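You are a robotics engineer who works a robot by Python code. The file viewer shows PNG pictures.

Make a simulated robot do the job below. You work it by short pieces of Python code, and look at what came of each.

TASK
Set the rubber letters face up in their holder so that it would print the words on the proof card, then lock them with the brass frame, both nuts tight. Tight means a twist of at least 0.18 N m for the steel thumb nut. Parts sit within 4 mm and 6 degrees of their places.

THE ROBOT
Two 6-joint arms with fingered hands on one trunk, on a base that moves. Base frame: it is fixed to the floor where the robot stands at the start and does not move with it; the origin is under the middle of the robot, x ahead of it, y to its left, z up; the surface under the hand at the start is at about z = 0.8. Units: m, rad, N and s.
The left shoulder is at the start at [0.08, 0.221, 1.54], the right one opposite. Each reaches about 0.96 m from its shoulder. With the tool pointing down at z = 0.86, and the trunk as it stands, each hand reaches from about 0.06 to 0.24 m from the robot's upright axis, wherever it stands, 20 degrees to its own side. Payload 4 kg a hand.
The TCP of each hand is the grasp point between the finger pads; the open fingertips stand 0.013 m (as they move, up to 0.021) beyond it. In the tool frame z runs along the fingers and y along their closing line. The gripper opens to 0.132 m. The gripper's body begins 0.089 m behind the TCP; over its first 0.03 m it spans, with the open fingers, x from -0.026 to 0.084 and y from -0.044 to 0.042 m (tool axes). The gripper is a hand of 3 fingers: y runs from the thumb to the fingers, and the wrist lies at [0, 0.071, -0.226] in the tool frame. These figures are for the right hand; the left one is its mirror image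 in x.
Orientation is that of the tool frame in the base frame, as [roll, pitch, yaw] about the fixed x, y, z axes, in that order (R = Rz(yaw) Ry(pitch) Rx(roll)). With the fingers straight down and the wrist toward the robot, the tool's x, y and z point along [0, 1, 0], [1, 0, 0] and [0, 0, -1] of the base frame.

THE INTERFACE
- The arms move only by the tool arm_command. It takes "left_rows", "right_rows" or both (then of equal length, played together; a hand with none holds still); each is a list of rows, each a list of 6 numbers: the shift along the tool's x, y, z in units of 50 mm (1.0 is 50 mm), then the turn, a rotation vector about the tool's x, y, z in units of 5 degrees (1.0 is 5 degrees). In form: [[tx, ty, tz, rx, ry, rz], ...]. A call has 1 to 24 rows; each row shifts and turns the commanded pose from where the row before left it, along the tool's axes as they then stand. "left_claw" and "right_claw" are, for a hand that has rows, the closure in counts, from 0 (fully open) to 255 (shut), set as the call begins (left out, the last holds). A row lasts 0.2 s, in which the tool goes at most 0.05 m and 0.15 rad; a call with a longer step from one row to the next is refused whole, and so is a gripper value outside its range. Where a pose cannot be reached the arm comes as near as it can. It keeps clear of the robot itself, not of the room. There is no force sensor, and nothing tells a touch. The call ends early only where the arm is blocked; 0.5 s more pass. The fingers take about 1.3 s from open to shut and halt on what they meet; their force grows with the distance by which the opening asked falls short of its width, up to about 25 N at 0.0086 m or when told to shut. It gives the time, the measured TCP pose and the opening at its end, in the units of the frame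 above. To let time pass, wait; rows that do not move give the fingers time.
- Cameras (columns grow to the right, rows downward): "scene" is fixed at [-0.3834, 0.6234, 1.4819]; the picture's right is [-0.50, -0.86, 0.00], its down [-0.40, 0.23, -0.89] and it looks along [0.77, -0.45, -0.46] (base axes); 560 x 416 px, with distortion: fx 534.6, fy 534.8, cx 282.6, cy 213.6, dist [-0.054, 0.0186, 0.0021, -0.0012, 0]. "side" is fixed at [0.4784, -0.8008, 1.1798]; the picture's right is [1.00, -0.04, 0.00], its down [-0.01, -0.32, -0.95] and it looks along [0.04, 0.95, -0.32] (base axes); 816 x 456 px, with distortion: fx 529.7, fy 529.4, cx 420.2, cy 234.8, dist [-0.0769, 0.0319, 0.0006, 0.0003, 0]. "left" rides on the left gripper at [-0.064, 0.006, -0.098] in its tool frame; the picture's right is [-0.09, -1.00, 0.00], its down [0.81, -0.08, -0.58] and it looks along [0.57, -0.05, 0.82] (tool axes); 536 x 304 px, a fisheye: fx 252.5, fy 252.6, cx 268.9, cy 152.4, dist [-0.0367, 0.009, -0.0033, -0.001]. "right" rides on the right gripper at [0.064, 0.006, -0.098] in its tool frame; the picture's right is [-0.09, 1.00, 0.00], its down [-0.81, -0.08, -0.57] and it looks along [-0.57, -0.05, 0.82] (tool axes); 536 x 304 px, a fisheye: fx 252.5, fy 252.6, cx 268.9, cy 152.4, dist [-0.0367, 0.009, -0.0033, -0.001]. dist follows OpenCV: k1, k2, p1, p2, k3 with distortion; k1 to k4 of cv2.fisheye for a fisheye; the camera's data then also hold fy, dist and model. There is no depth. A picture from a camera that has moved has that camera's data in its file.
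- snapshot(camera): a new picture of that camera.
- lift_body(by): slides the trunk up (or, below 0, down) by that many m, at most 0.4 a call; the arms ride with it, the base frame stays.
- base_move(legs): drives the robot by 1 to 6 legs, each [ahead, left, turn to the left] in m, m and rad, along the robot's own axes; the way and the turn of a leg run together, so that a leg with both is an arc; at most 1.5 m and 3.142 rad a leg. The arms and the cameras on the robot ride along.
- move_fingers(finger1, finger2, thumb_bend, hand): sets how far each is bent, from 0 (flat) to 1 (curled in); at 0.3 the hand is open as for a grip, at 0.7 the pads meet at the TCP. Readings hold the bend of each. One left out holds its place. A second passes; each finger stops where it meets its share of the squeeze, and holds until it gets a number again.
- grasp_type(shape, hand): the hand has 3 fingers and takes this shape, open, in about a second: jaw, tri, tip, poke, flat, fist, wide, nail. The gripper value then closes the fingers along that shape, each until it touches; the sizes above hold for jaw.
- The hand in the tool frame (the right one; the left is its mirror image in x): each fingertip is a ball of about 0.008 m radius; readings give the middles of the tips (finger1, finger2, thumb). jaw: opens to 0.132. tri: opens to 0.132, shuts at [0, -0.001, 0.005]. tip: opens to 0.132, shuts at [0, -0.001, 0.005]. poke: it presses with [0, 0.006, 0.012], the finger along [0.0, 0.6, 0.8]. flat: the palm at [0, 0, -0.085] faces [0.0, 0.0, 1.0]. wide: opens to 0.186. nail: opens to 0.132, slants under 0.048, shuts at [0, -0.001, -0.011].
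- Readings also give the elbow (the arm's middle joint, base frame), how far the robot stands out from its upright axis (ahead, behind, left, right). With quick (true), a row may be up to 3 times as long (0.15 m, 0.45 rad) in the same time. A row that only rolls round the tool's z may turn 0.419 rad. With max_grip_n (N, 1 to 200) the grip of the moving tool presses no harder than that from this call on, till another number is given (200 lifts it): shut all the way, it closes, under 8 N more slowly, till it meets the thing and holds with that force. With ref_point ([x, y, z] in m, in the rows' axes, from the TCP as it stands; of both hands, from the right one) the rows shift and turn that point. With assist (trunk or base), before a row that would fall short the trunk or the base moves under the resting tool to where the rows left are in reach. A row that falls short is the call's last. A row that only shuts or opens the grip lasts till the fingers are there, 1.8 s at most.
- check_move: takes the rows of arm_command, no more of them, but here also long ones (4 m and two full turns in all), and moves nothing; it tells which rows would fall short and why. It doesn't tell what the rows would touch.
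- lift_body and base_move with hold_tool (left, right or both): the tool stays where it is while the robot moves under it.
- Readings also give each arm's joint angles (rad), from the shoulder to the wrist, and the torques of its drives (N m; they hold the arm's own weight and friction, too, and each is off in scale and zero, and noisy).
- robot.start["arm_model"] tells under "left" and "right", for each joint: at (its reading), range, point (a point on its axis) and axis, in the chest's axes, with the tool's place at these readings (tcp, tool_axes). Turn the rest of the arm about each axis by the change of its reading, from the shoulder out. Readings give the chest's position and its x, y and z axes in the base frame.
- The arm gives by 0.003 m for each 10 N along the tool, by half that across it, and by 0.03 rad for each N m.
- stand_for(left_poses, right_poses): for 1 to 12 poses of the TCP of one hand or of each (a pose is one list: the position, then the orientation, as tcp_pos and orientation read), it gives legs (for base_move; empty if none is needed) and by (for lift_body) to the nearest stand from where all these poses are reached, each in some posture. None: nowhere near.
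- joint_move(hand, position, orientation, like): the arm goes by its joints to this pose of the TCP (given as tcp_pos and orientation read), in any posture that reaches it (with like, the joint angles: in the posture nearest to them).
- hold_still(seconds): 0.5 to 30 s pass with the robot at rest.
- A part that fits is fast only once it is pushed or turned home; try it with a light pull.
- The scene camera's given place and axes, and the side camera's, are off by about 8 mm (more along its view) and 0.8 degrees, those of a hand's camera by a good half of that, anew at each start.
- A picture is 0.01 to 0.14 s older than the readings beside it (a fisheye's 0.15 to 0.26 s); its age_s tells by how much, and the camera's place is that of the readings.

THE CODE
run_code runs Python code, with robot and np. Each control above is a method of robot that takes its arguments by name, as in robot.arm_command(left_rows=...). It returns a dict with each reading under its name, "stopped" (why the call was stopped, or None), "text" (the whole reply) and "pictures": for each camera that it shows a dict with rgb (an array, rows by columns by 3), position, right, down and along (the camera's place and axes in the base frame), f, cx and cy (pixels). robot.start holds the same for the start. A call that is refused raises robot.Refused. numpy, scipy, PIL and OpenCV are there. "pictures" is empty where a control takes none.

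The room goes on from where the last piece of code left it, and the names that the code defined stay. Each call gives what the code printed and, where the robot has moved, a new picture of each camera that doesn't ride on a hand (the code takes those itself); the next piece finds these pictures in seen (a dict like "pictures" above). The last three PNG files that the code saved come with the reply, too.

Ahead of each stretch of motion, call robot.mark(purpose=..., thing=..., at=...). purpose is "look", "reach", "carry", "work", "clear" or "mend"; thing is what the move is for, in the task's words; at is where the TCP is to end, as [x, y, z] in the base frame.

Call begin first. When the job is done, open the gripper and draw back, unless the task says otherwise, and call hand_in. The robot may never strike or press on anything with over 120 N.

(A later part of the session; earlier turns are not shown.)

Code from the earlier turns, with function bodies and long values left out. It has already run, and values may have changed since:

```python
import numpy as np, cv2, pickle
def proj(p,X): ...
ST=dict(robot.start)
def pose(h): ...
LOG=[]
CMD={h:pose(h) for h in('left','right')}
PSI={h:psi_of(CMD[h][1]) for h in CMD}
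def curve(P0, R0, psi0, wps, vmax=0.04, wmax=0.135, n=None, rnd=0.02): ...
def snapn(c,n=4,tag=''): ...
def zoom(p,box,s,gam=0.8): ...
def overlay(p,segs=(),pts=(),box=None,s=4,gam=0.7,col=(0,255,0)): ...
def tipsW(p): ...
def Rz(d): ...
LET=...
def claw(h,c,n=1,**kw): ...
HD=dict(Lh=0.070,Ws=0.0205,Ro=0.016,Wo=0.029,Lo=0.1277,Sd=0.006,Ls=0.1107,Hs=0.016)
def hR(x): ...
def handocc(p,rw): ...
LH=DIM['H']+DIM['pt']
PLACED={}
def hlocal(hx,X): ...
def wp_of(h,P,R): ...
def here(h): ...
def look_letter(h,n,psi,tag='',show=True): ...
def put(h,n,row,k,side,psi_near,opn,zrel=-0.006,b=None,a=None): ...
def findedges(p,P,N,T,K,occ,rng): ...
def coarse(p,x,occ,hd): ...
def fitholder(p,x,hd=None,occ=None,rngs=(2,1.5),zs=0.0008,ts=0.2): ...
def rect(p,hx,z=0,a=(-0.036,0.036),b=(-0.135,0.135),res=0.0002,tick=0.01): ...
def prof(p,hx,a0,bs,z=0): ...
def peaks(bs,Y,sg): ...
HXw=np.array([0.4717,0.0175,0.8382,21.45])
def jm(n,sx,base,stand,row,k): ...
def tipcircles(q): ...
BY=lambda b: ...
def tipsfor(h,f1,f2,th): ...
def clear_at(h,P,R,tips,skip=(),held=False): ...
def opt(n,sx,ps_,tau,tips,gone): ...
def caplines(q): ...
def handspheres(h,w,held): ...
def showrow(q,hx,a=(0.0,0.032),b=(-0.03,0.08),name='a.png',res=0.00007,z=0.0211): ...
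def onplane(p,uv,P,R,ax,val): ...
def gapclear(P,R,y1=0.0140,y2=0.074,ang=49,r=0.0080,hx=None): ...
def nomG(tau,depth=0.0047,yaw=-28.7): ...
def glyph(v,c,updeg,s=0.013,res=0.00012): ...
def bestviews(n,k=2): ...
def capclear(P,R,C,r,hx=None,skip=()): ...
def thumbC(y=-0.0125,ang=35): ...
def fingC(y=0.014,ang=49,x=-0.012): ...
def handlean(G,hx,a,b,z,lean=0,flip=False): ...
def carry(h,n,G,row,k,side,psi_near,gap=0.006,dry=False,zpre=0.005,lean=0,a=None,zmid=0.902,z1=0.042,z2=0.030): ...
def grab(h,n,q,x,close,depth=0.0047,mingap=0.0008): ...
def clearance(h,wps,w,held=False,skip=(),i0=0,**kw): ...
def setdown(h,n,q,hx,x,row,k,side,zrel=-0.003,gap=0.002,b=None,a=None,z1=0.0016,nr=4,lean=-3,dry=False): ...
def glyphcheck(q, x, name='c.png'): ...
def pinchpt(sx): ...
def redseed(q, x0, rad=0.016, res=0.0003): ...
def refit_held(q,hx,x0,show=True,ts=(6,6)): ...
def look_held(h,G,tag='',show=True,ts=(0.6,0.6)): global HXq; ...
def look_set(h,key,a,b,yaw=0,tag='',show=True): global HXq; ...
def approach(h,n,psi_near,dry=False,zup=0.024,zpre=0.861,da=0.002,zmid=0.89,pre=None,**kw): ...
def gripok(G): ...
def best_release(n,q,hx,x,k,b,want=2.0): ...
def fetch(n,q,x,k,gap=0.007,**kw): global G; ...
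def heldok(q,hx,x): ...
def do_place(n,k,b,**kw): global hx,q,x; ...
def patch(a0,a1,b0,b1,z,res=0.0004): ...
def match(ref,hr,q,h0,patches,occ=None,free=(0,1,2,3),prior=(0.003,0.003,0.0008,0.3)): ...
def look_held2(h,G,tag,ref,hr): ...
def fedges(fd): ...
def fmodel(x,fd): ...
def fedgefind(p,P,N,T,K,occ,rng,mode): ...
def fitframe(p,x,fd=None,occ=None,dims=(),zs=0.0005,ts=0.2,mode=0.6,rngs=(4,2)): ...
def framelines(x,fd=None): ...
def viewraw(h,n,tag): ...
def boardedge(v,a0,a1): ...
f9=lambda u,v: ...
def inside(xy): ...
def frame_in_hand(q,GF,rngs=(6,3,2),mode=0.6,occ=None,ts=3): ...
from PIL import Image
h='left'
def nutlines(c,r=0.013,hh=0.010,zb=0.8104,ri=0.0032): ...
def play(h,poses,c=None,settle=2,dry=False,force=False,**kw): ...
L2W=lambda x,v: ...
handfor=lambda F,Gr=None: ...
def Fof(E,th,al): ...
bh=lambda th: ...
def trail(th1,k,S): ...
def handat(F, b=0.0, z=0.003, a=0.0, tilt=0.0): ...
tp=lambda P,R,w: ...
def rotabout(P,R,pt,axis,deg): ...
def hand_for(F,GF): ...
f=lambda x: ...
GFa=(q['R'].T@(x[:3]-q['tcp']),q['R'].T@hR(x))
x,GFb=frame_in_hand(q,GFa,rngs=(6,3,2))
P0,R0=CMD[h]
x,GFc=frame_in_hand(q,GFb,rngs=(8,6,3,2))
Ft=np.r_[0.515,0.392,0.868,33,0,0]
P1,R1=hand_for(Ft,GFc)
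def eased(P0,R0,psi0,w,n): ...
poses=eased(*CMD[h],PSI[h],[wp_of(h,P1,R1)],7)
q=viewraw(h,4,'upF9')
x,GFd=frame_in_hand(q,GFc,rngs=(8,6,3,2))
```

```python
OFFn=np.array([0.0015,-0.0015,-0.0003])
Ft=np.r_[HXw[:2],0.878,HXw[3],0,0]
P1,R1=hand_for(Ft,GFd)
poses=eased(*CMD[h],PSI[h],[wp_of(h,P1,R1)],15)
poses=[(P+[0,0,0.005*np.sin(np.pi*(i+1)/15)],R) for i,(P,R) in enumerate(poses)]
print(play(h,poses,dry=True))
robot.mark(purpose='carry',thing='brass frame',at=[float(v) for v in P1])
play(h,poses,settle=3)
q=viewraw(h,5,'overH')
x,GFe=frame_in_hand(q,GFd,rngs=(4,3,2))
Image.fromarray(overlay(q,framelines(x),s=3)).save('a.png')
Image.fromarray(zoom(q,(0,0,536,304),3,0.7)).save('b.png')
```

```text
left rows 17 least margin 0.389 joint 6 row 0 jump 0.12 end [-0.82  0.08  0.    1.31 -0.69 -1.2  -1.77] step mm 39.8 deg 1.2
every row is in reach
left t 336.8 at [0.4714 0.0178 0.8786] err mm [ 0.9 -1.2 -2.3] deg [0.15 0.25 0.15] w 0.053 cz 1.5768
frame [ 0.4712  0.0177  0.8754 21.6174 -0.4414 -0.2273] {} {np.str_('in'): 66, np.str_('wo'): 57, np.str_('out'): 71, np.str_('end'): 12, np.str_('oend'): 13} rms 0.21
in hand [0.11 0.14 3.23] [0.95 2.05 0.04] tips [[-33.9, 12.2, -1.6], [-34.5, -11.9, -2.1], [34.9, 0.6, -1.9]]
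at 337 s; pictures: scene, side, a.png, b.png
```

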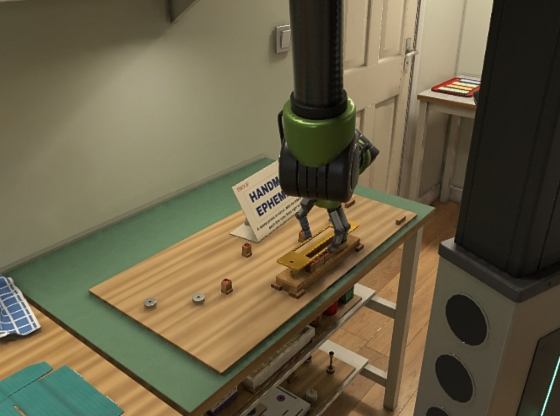

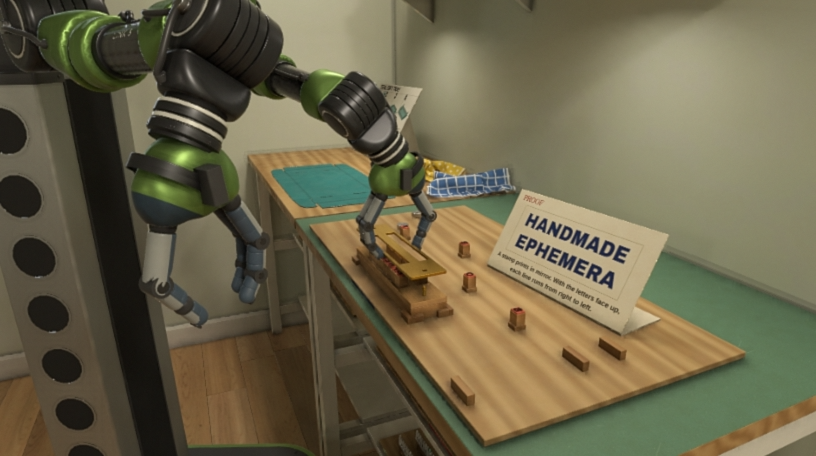

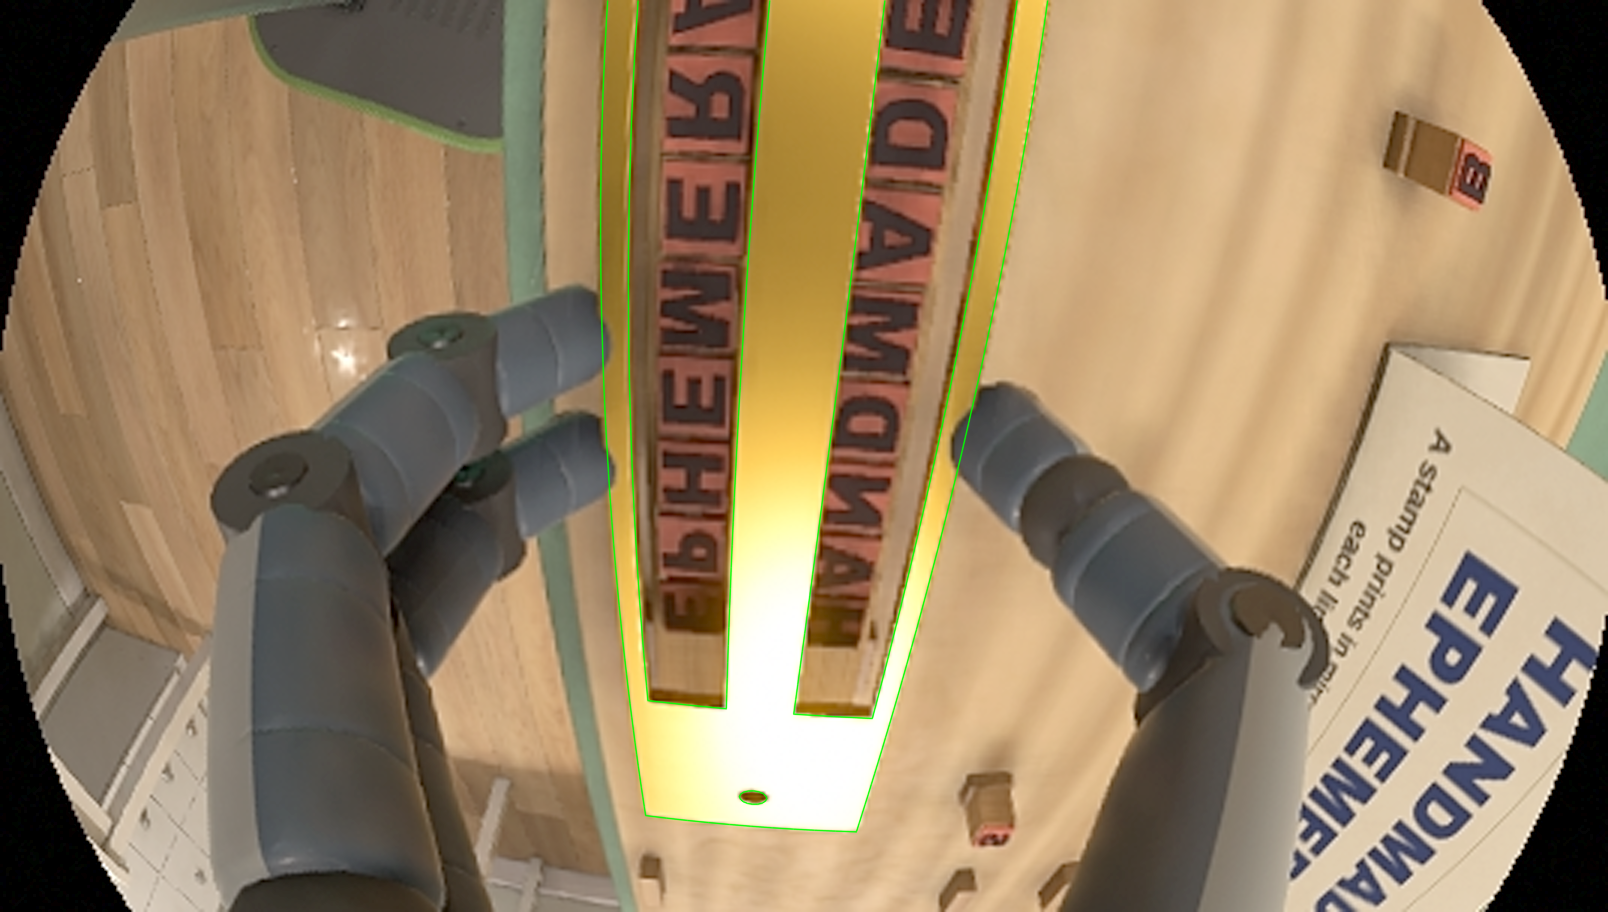

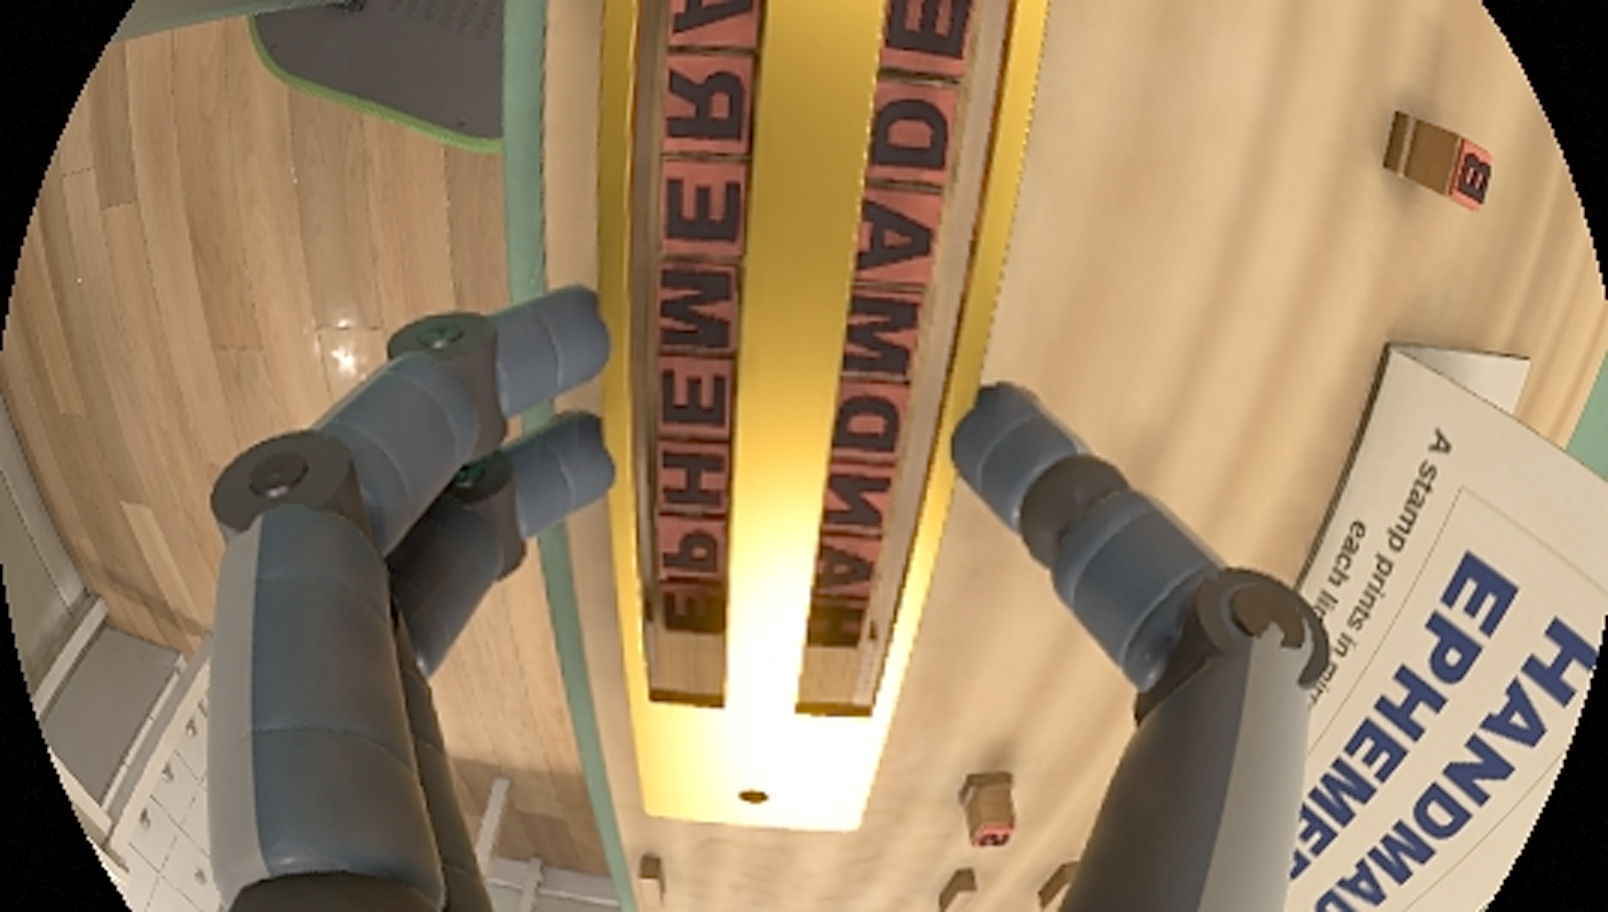

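```python
fx=x.copy()
def rectz(p,hx,z,a=(-0.032,0.032),b=(-0.085,0.085),res=0.0001):
    A,B=np.meshgrid(np.arange(a[1],a[0],-res),np.arange(b[1],b[0],-res),indexing='ij')
    X=np.stack([A,B,np.full_like(A,z)],-1)@hR(hx).T+hx[:3]; uv=proj(p,X).astype(np.float32)
    im=cv2.remap(p['avg'].astype(np.float32),uv[...,0],uv[...,1],cv2.INTER_CUBIC)
    topx=lambda aa,bb:((b[1]-bb)/res,(a[1]-aa)/res)
    return im,topx
def alignview(q,hx,fx,z=0.0205,name='a.png'):
    im,topx=rectz(q,hx,z); im8=np.ascontiguousarray((255*np.clip(im/200.,0,1)**0.7).astype(np.uint8))
    for key,(a_,b_,yw) in PLACED.items():
        C=np.array([[-1,-1],[-1,1],[1,1],[1,-1]])*[0.0073,0.0087]; C=C@Rz(yw)[:2,:2].T+[a_,b_]
        cv2.polylines(im8,[np.array([topx(*c_) for c_ in C]).round().astype(np.int32)],True,(0,255,255),1)
    for S in framelines(fx)[1:3]:
        cv2.polylines(im8,[np.array([topx(*hlocal(hx,c_)[:2]) for c_ in S]).round().astype(np.int32)],True,(0,255,0),1)
    Image.fromarray(im8).save(name)
hx=np.r_[HXw[:4],0,0]
alignview(q,hx,fx); print(hlocal(hx,fx[:3]),hlocal(hx,q['position']))
```

```text
[-0.00035222  0.0003736   0.0371706 ] [-0.00206969  0.06092881  0.13939056]
at 337 s; pictures: a.png
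```

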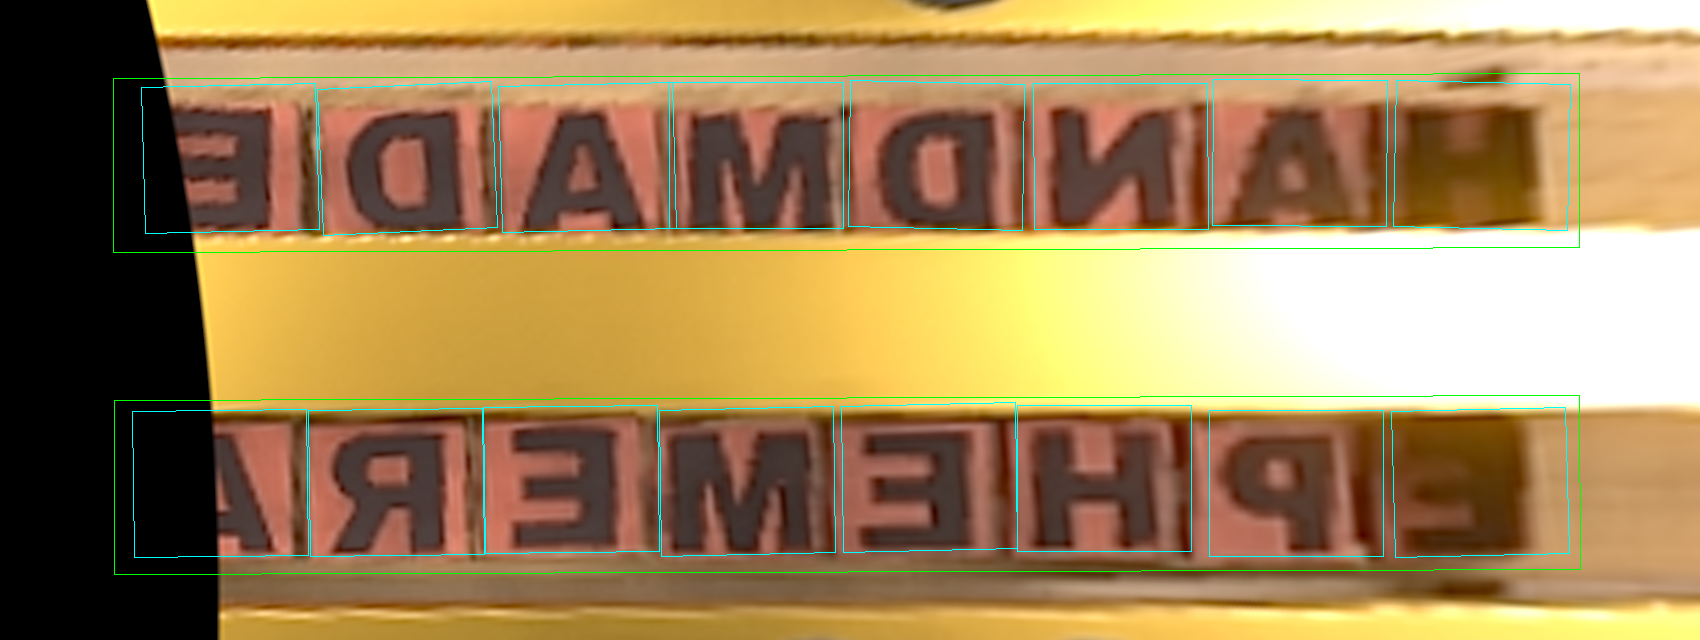

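```python
def frameocc(fxx,m=0.0006):
    R=hR(fxx)
    def occ(p,rw):
        out=np.zeros(len(rw),bool); o=R.T@(p['position']-fxx[:3]); d=rw@R
        for zz in(0,-0.0032):
            t=(zz-o[2])/d[:,2]; X=o+d*t[:,None]; aa=np.abs(X[:,0]); bb=np.abs(X[:,1])
            out|=(aa<0.029+m)&(bb<0.127+m)&~((aa>0.0074+m)&(aa<0.0248-m)&(bb<0.0733-m))
        return out
    return occ
for k in range(120,150):
    p=LOG[k]; v=p.get('view')
    if v is not None: print(k,p['cam'],p.get('tag'),hlocal(hx,v['position']).round(3),hlocal(hx,v['tcp']).round(3))
```

```text
120 left gripE3 [0.148 0.295 0.097] [0.118 0.352 0.   ]
121 left placeE3 [-0.001 -0.073  0.129] [-0.02  -0.012  0.032]
122 left inE3 [-0.001 -0.066  0.121] [-0.021 -0.004  0.025]
123 left setE3 [-0.001 -0.066  0.122] [-0.021 -0.005  0.025]
124 left preH2 [0.122 0.371 0.119] [0.061 0.354 0.022]
125 left atH2 [0.123 0.369 0.097] [ 0.061  0.352 -0.   ]
126 left gripH2 [0.123 0.369 0.097] [0.061 0.352 0.   ]
127 left placeH2 [ 0.003 -0.093  0.128] [-0.021 -0.03   0.033]
128 left inH2 [ 0.004 -0.082  0.12 ] [-0.02  -0.021  0.025]
129 left setH2 [ 0.004 -0.082  0.12 ] [-0.02  -0.021  0.025]
130 left preP [0.219 0.188 0.12 ] [0.207 0.251 0.023]
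131 left atP [0.218 0.188 0.097] [ 0.207  0.251 -0.   ]
132 left gripP [0.218 0.188 0.096] [ 0.208  0.251 -0.001]
133 left placeP [ 0.001 -0.108  0.128] [-0.02  -0.047  0.032]
134 left inP [-0.001 -0.097  0.12 ] [-0.022 -0.037  0.023]
135 left setP [-0.002 -0.097  0.12 ] [-0.022 -0.037  0.023]
136 left preE1 [0.009 0.238 0.121] [-0.015  0.179  0.024]
137 left atE1 [0.01  0.237 0.097] [-0.015  0.178 -0.   ]
138 left gripE1 [0.009 0.237 0.097] [-0.015  0.178  0.   ]
139 left placeE1 [ 0.003 -0.123  0.129] [-0.02  -0.063  0.032]
140 left inE1 [-0.002 -0.116  0.122] [-0.022 -0.056  0.024]
141 left setE1 [-0.002 -0.116  0.121] [-0.022 -0.056  0.024]
142 left preF [0.284 0.326 0.126] [0.283 0.263 0.028]
143 left preF2 [0.284 0.325 0.096] [ 0.283  0.261 -0.001]
147 right rnail [-0.327 -0.224  0.219] [-0.285 -0.274  0.123]
148 left preF2b [0.284 0.325 0.096] [ 0.283  0.261 -0.001]
149 left preF3 [0.284 0.325 0.082] [ 0.283  0.262 -0.015]
at 337 s; pictures: none, as the robot has not moved
```

```python
def shiftframe(Fnow,Fdes):
    P0,R0=CMD[h]; Pm,Rm=pose(h)
    Q=hR(Fdes)@hR(Fnow).T
    return P0+(Fdes[:3]+Q@(Pm-Fnow[:3])-Pm),Q@R0
hx1=hx.copy(); hx1[:3]=L2W(hx,[-0.0011,0.0008,-0.0017]); hx1[3]+=0.05
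alignview(q,hx1,fx,name='b.png')
Fn=fx.copy(); Fn[4:]=[-0.55,-0.3]
Fd=np.r_[hx1[:2],hx1[2]+0.0215+0.0032+0.003,hx1[3],0,0]
P1,R1=shiftframe(Fn,Fd); print((P1-CMD[h][0]).round(4))
robot.mark(purpose='carry',thing='brass frame',at=[float(v) for v in P1])
play(h,eased(*CMD[h],PSI[h],[wp_of(h,P1,R1)],3),settle=3)
q=viewraw(h,5,'overH2')
fx,GFf=frame_in_hand(q,GFe,rngs=(4,3,2))
hx2=hx1.copy(); 
alignview(q,hx2,fx); print(hlocal(hx2,fx[:3]),hlocal(hx2,q['position']))
Image.fromarray(zoom(q,(0,0,536,304),3,0.7)).save('c.png')
```

```text
[-0.0008  0.0001 -0.0112]
left t 338.1 at [0.472  0.0177 0.8697] err mm [ 2.3 -1.4 -0.1] deg [0.08 0.2  0.22] w 0.053 cz 1.5768
frame [ 0.4718  0.0176  0.8665 21.5666  0.0074  0.0008] {} {np.str_('in'): 66, np.str_('wo'): 57, np.str_('out'): 71, np.str_('end'): 12, np.str_('oend'): 13} rms 0.20
in hand [0.15 0.17 3.22] [1.01 2.05 0.04] tips [[-33.9, 12.2, -1.5], [-34.5, -11.9, -2.1], [34.9, 0.6, -2.0]]
[ 0.00122908 -0.0007621   0.02997904] [0.00015246 0.05902515 0.132679  ]
at 338 s; pictures: scene, side, b.png, a.png, c.png
```

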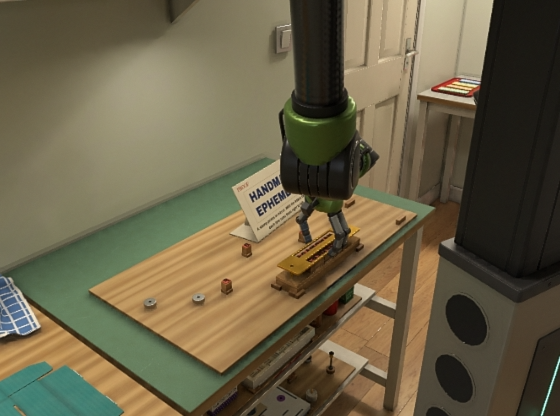

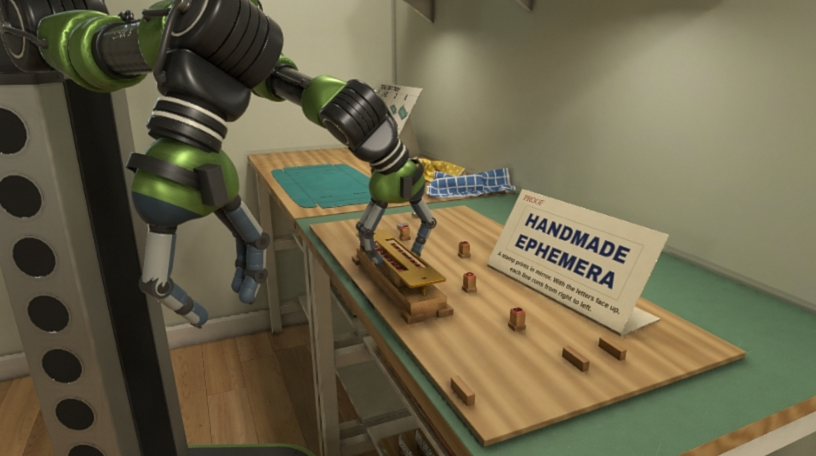

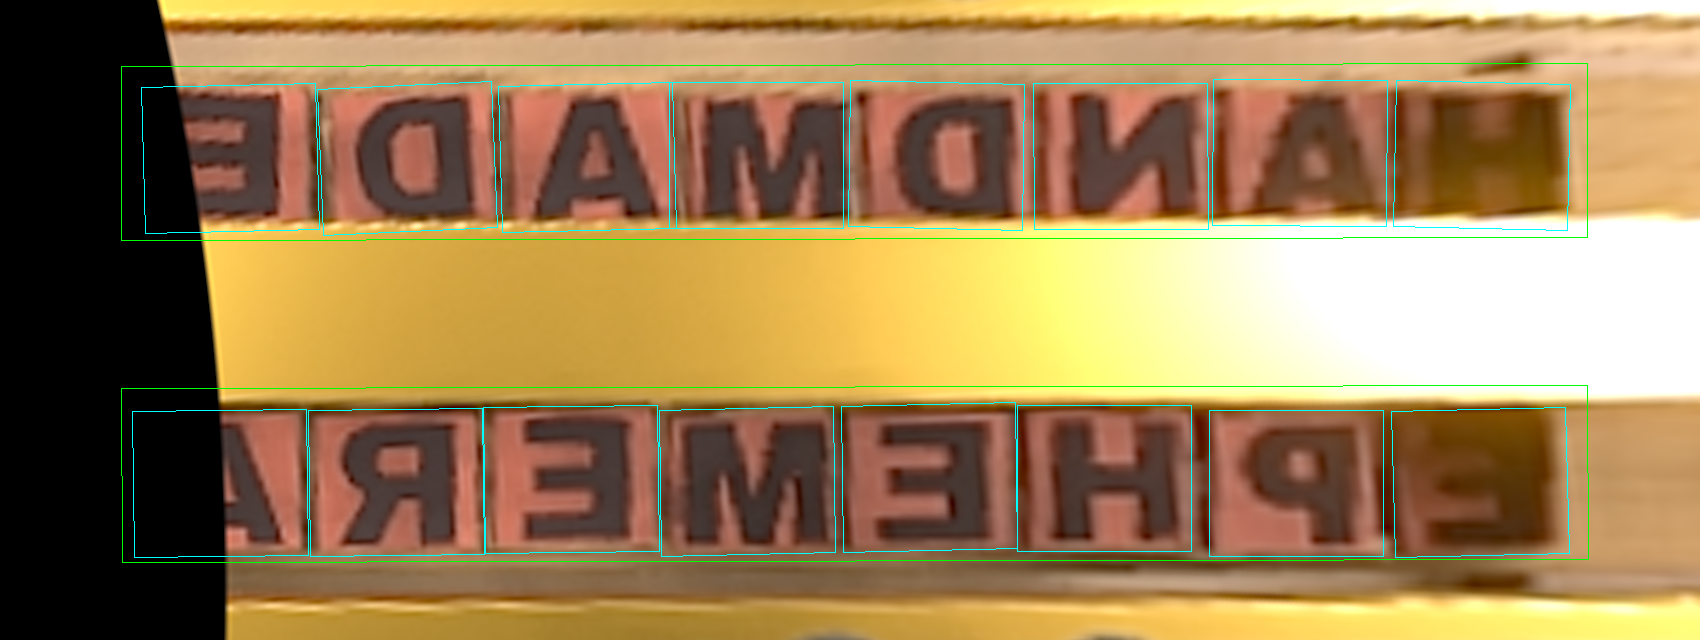

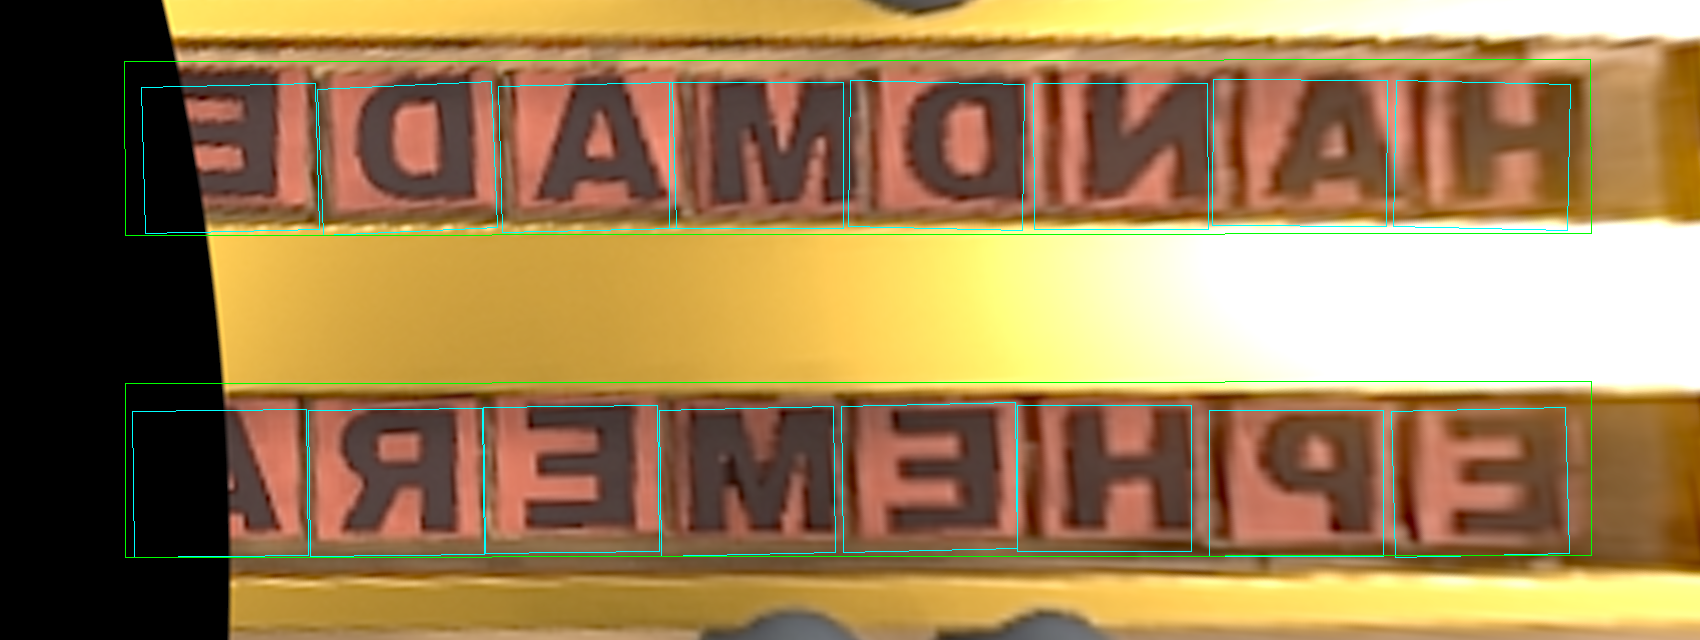

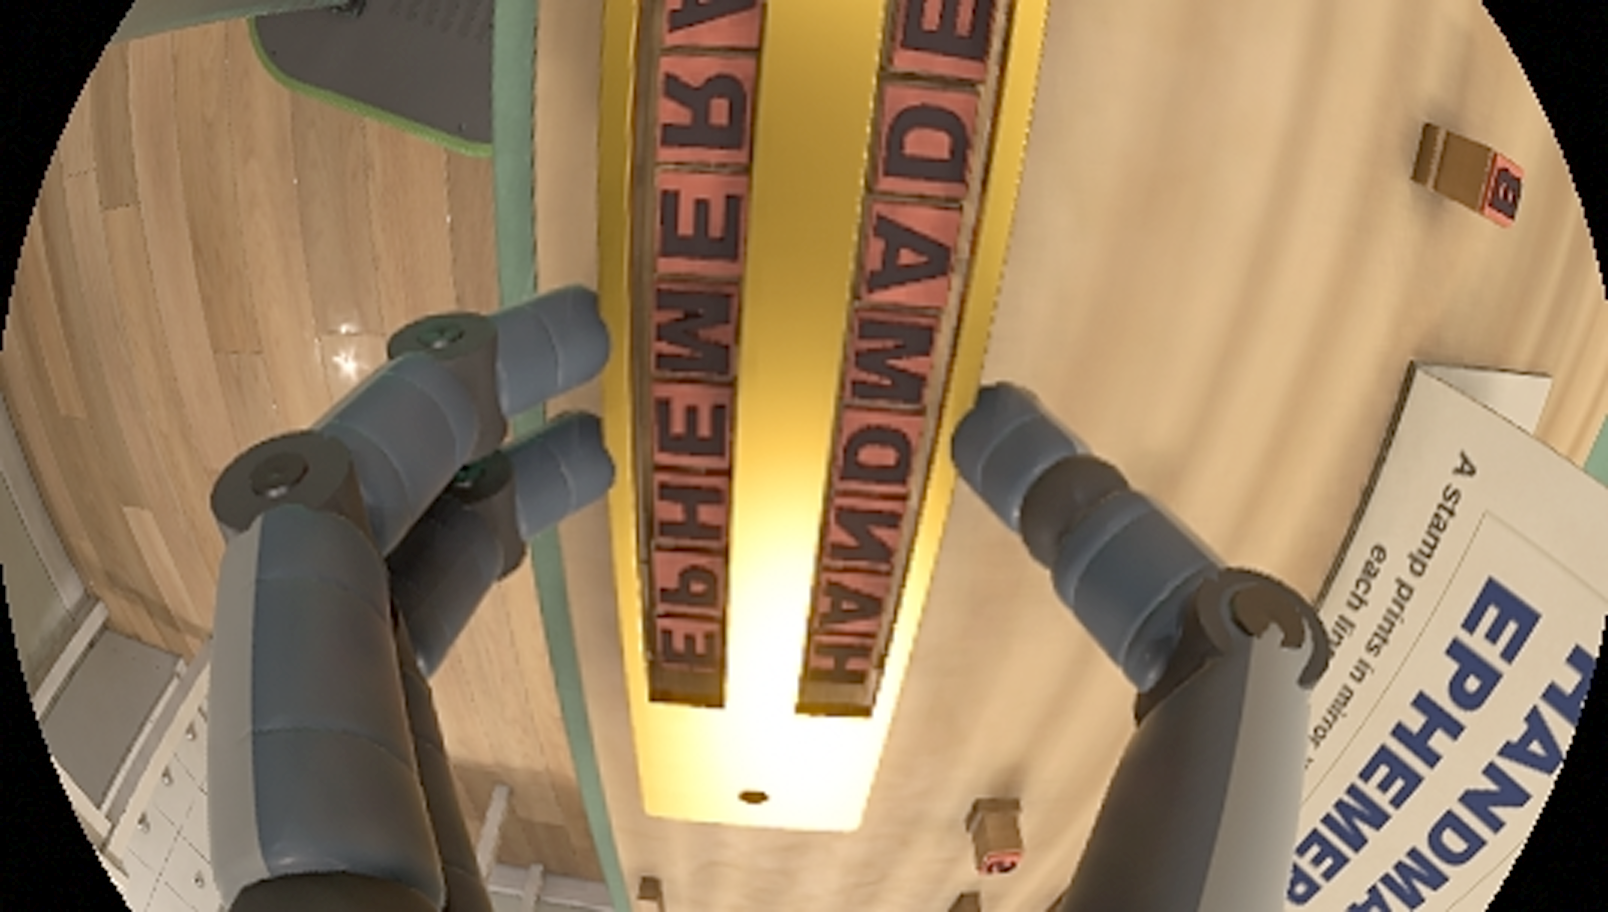

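```python
A_=hR(hx)[:,0]; B_=hR(hx)[:,1]
P0,R0=CMD[h]; P1=P0+A_*0.0002+B_*0.0005+[0,0,-0.0065]
robot.mark(purpose='carry',thing='brass frame',at=[float(v) for v in P1])
play(h,[(P0+A_*0.0002+B_*0.0005+[0,0,-0.0015],R0),(P1+[0,0,0.0025],R0),(P1,R0)],settle=3)
q=viewraw(h,5,'inH1')
fx,GFg=frame_in_hand(q,GFf,rngs=(4,3,2))
hx3=hx2.copy(); hx3[:3]=L2W(hx2,[0.0014,0,0.002])
alignview(q,hx3,fx); print(hlocal(hx3,fx[:3]),hlocal(hx3,q['position']))
Image.fromarray(zoom(q,(0,0,536,304),3,0.7)).save('c.png')
```

```text
left t 339.4 at [0.4717 0.0177 0.8622] err mm [ 2.  -1.9 -1.1] deg [0.08 0.2  0.22] w 0.053 cz 1.5768
frame [ 0.4715  0.0176  0.859  21.5846  0.0566 -0.0499] {} {np.str_('in'): 66, np.str_('wo'): 57, np.str_('out'): 74, np.str_('end'): 12, np.str_('oend'): 13} rms 0.20
in hand [0.1  0.19 3.2 ] [1.06 2.01 0.02] tips [[-33.9, 12.2, -1.5], [-34.4, -11.9, -2.1], [35.0, 0.6, -2.0]]
[-0.00047131 -0.00059909  0.02050044] [-0.00152666  0.0591351   0.123179  ]
at 339 s; pictures: scene, side, a.png, c.png
```

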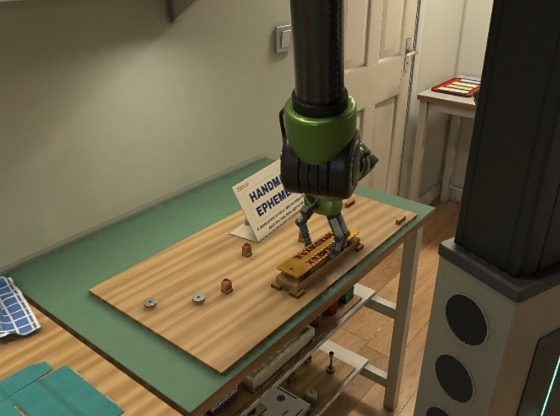

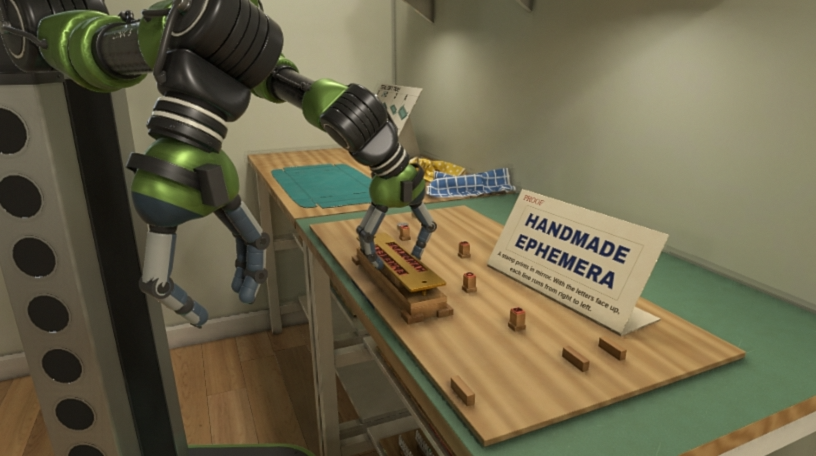

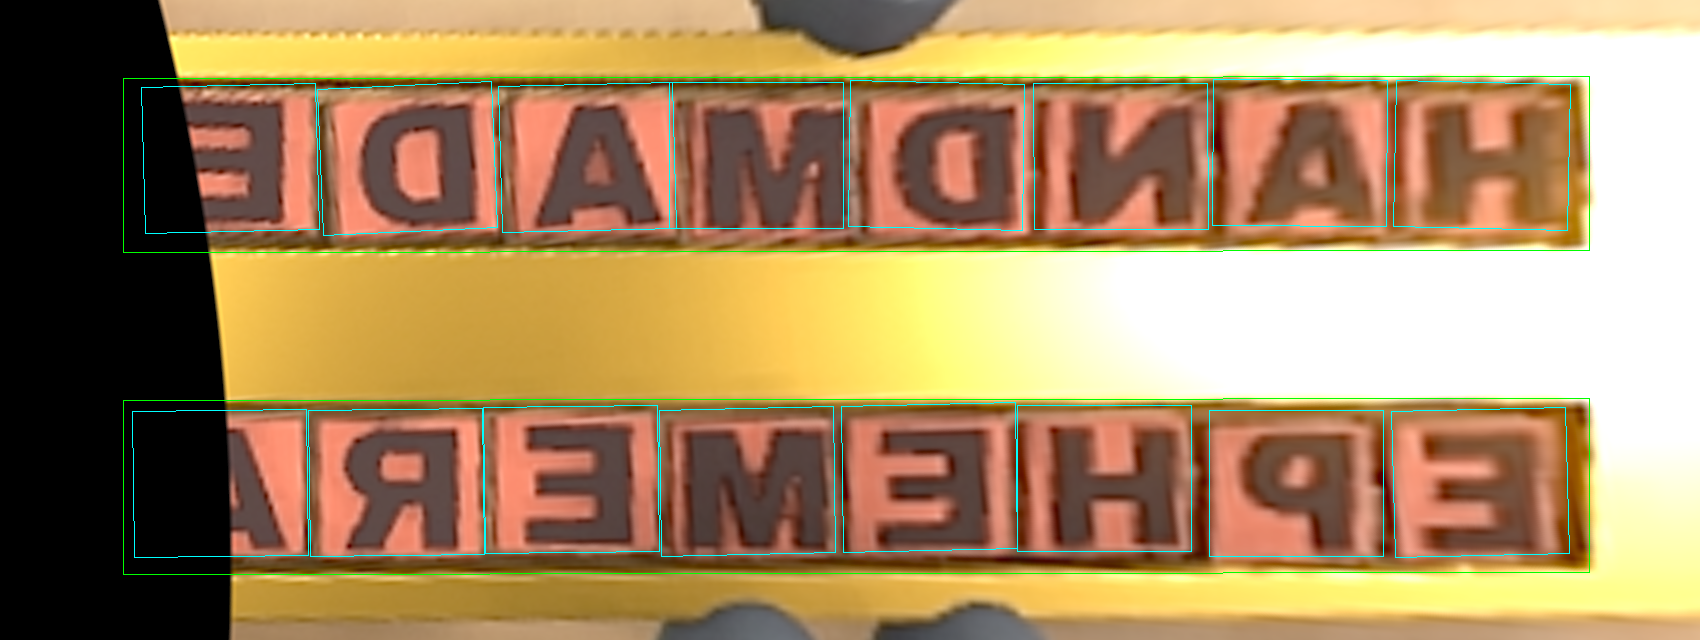

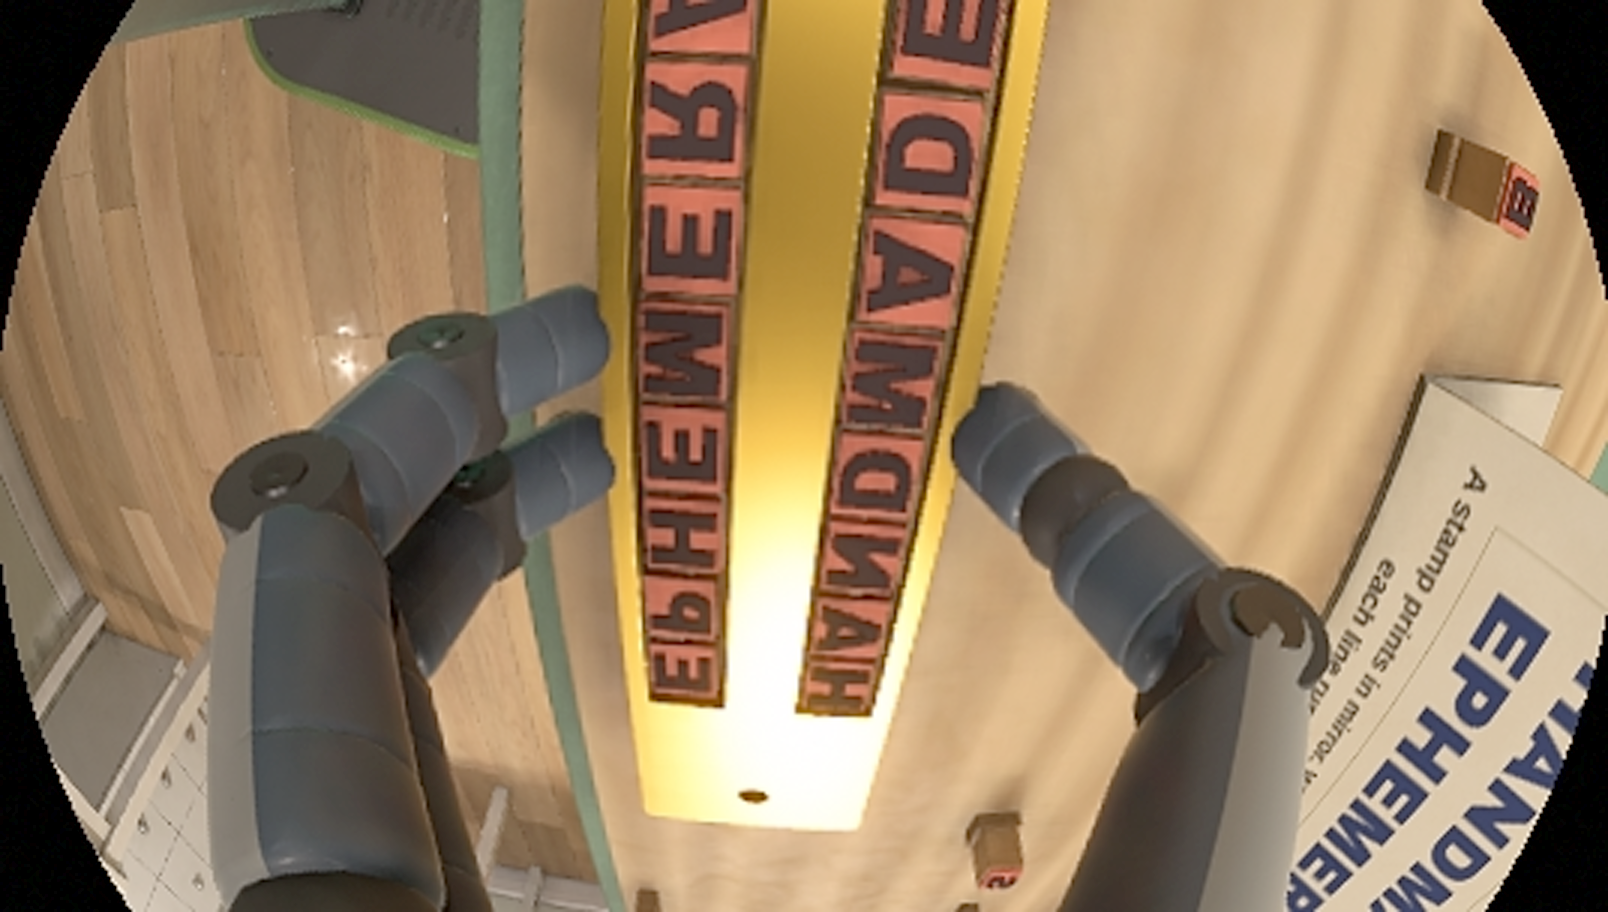

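```python
P0,R0=CMD[h]; P1=P0+[0,0,-0.004]
robot.mark(purpose='carry',thing='brass frame',at=[float(v) for v in P1])
play(h,[(P0+[0,0,-0.002],R0),(P1,R0)],settle=3)
q=viewraw(h,5,'inH2')
def letocc(p,rw):
    out=handocc(p,rw); R=hR(hx3); o=R.T@(p['position']-hx3[:3]); d=rw@R
    for zz in np.linspace(0.004,0.0225,12):
        t=(zz-o[2])/d[:,2]; X=o+d*t[:,None]; aa=np.abs(X[:,0])
        if zz>hlocal(hx3,p['tcp'])[2]-0.003: out|=(aa>0.0082)&(aa<0.0243)&(np.abs(X[:,1])<0.0735)
    return out
fx,GFh=frame_in_hand(q,GFg,rngs=(4,3,2),occ=letocc)
print(ST['left_joint torques'],hlocal(hx3,fx[:3]))
Image.fromarray(zoom(q,(0,0,536,304),3,0.7)).save('c.png')
ps=snapn('side',6); Image.fromarray(zoom(ps,(340,220,470,330),8,0.8)).save('b.png')
```

```text
left t 340.5 at [0.4708 0.0169 0.8591] err mm [ 1.1 -2.7 -0.2] deg [0.08 0.2  0.22] w 0.053 cz 1.5768
frame [ 0.4703  0.0179  0.856  21.6061 -0.0845  1.028 ] {} {np.str_('in'): 33, np.str_('wo'): 26, np.str_('out'): 74, np.str_('end'): 0, np.str_('oend'): 13} rms 0.15
in hand [-1.03 -0.    3.09] [-0.02  2.15  0.02] tips [[-34.0, 11.1, -2.3], [-34.6, -13.0, -2.9], [34.8, -0.6, -1.5]]
[1.6, 14.08, 0.06, 8.59, -0.95, -0.06, -0.49] [-0.00141295  0.00011015  0.0175467 ]
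at 341 s; pictures: scene, side, c.png, b.png
```

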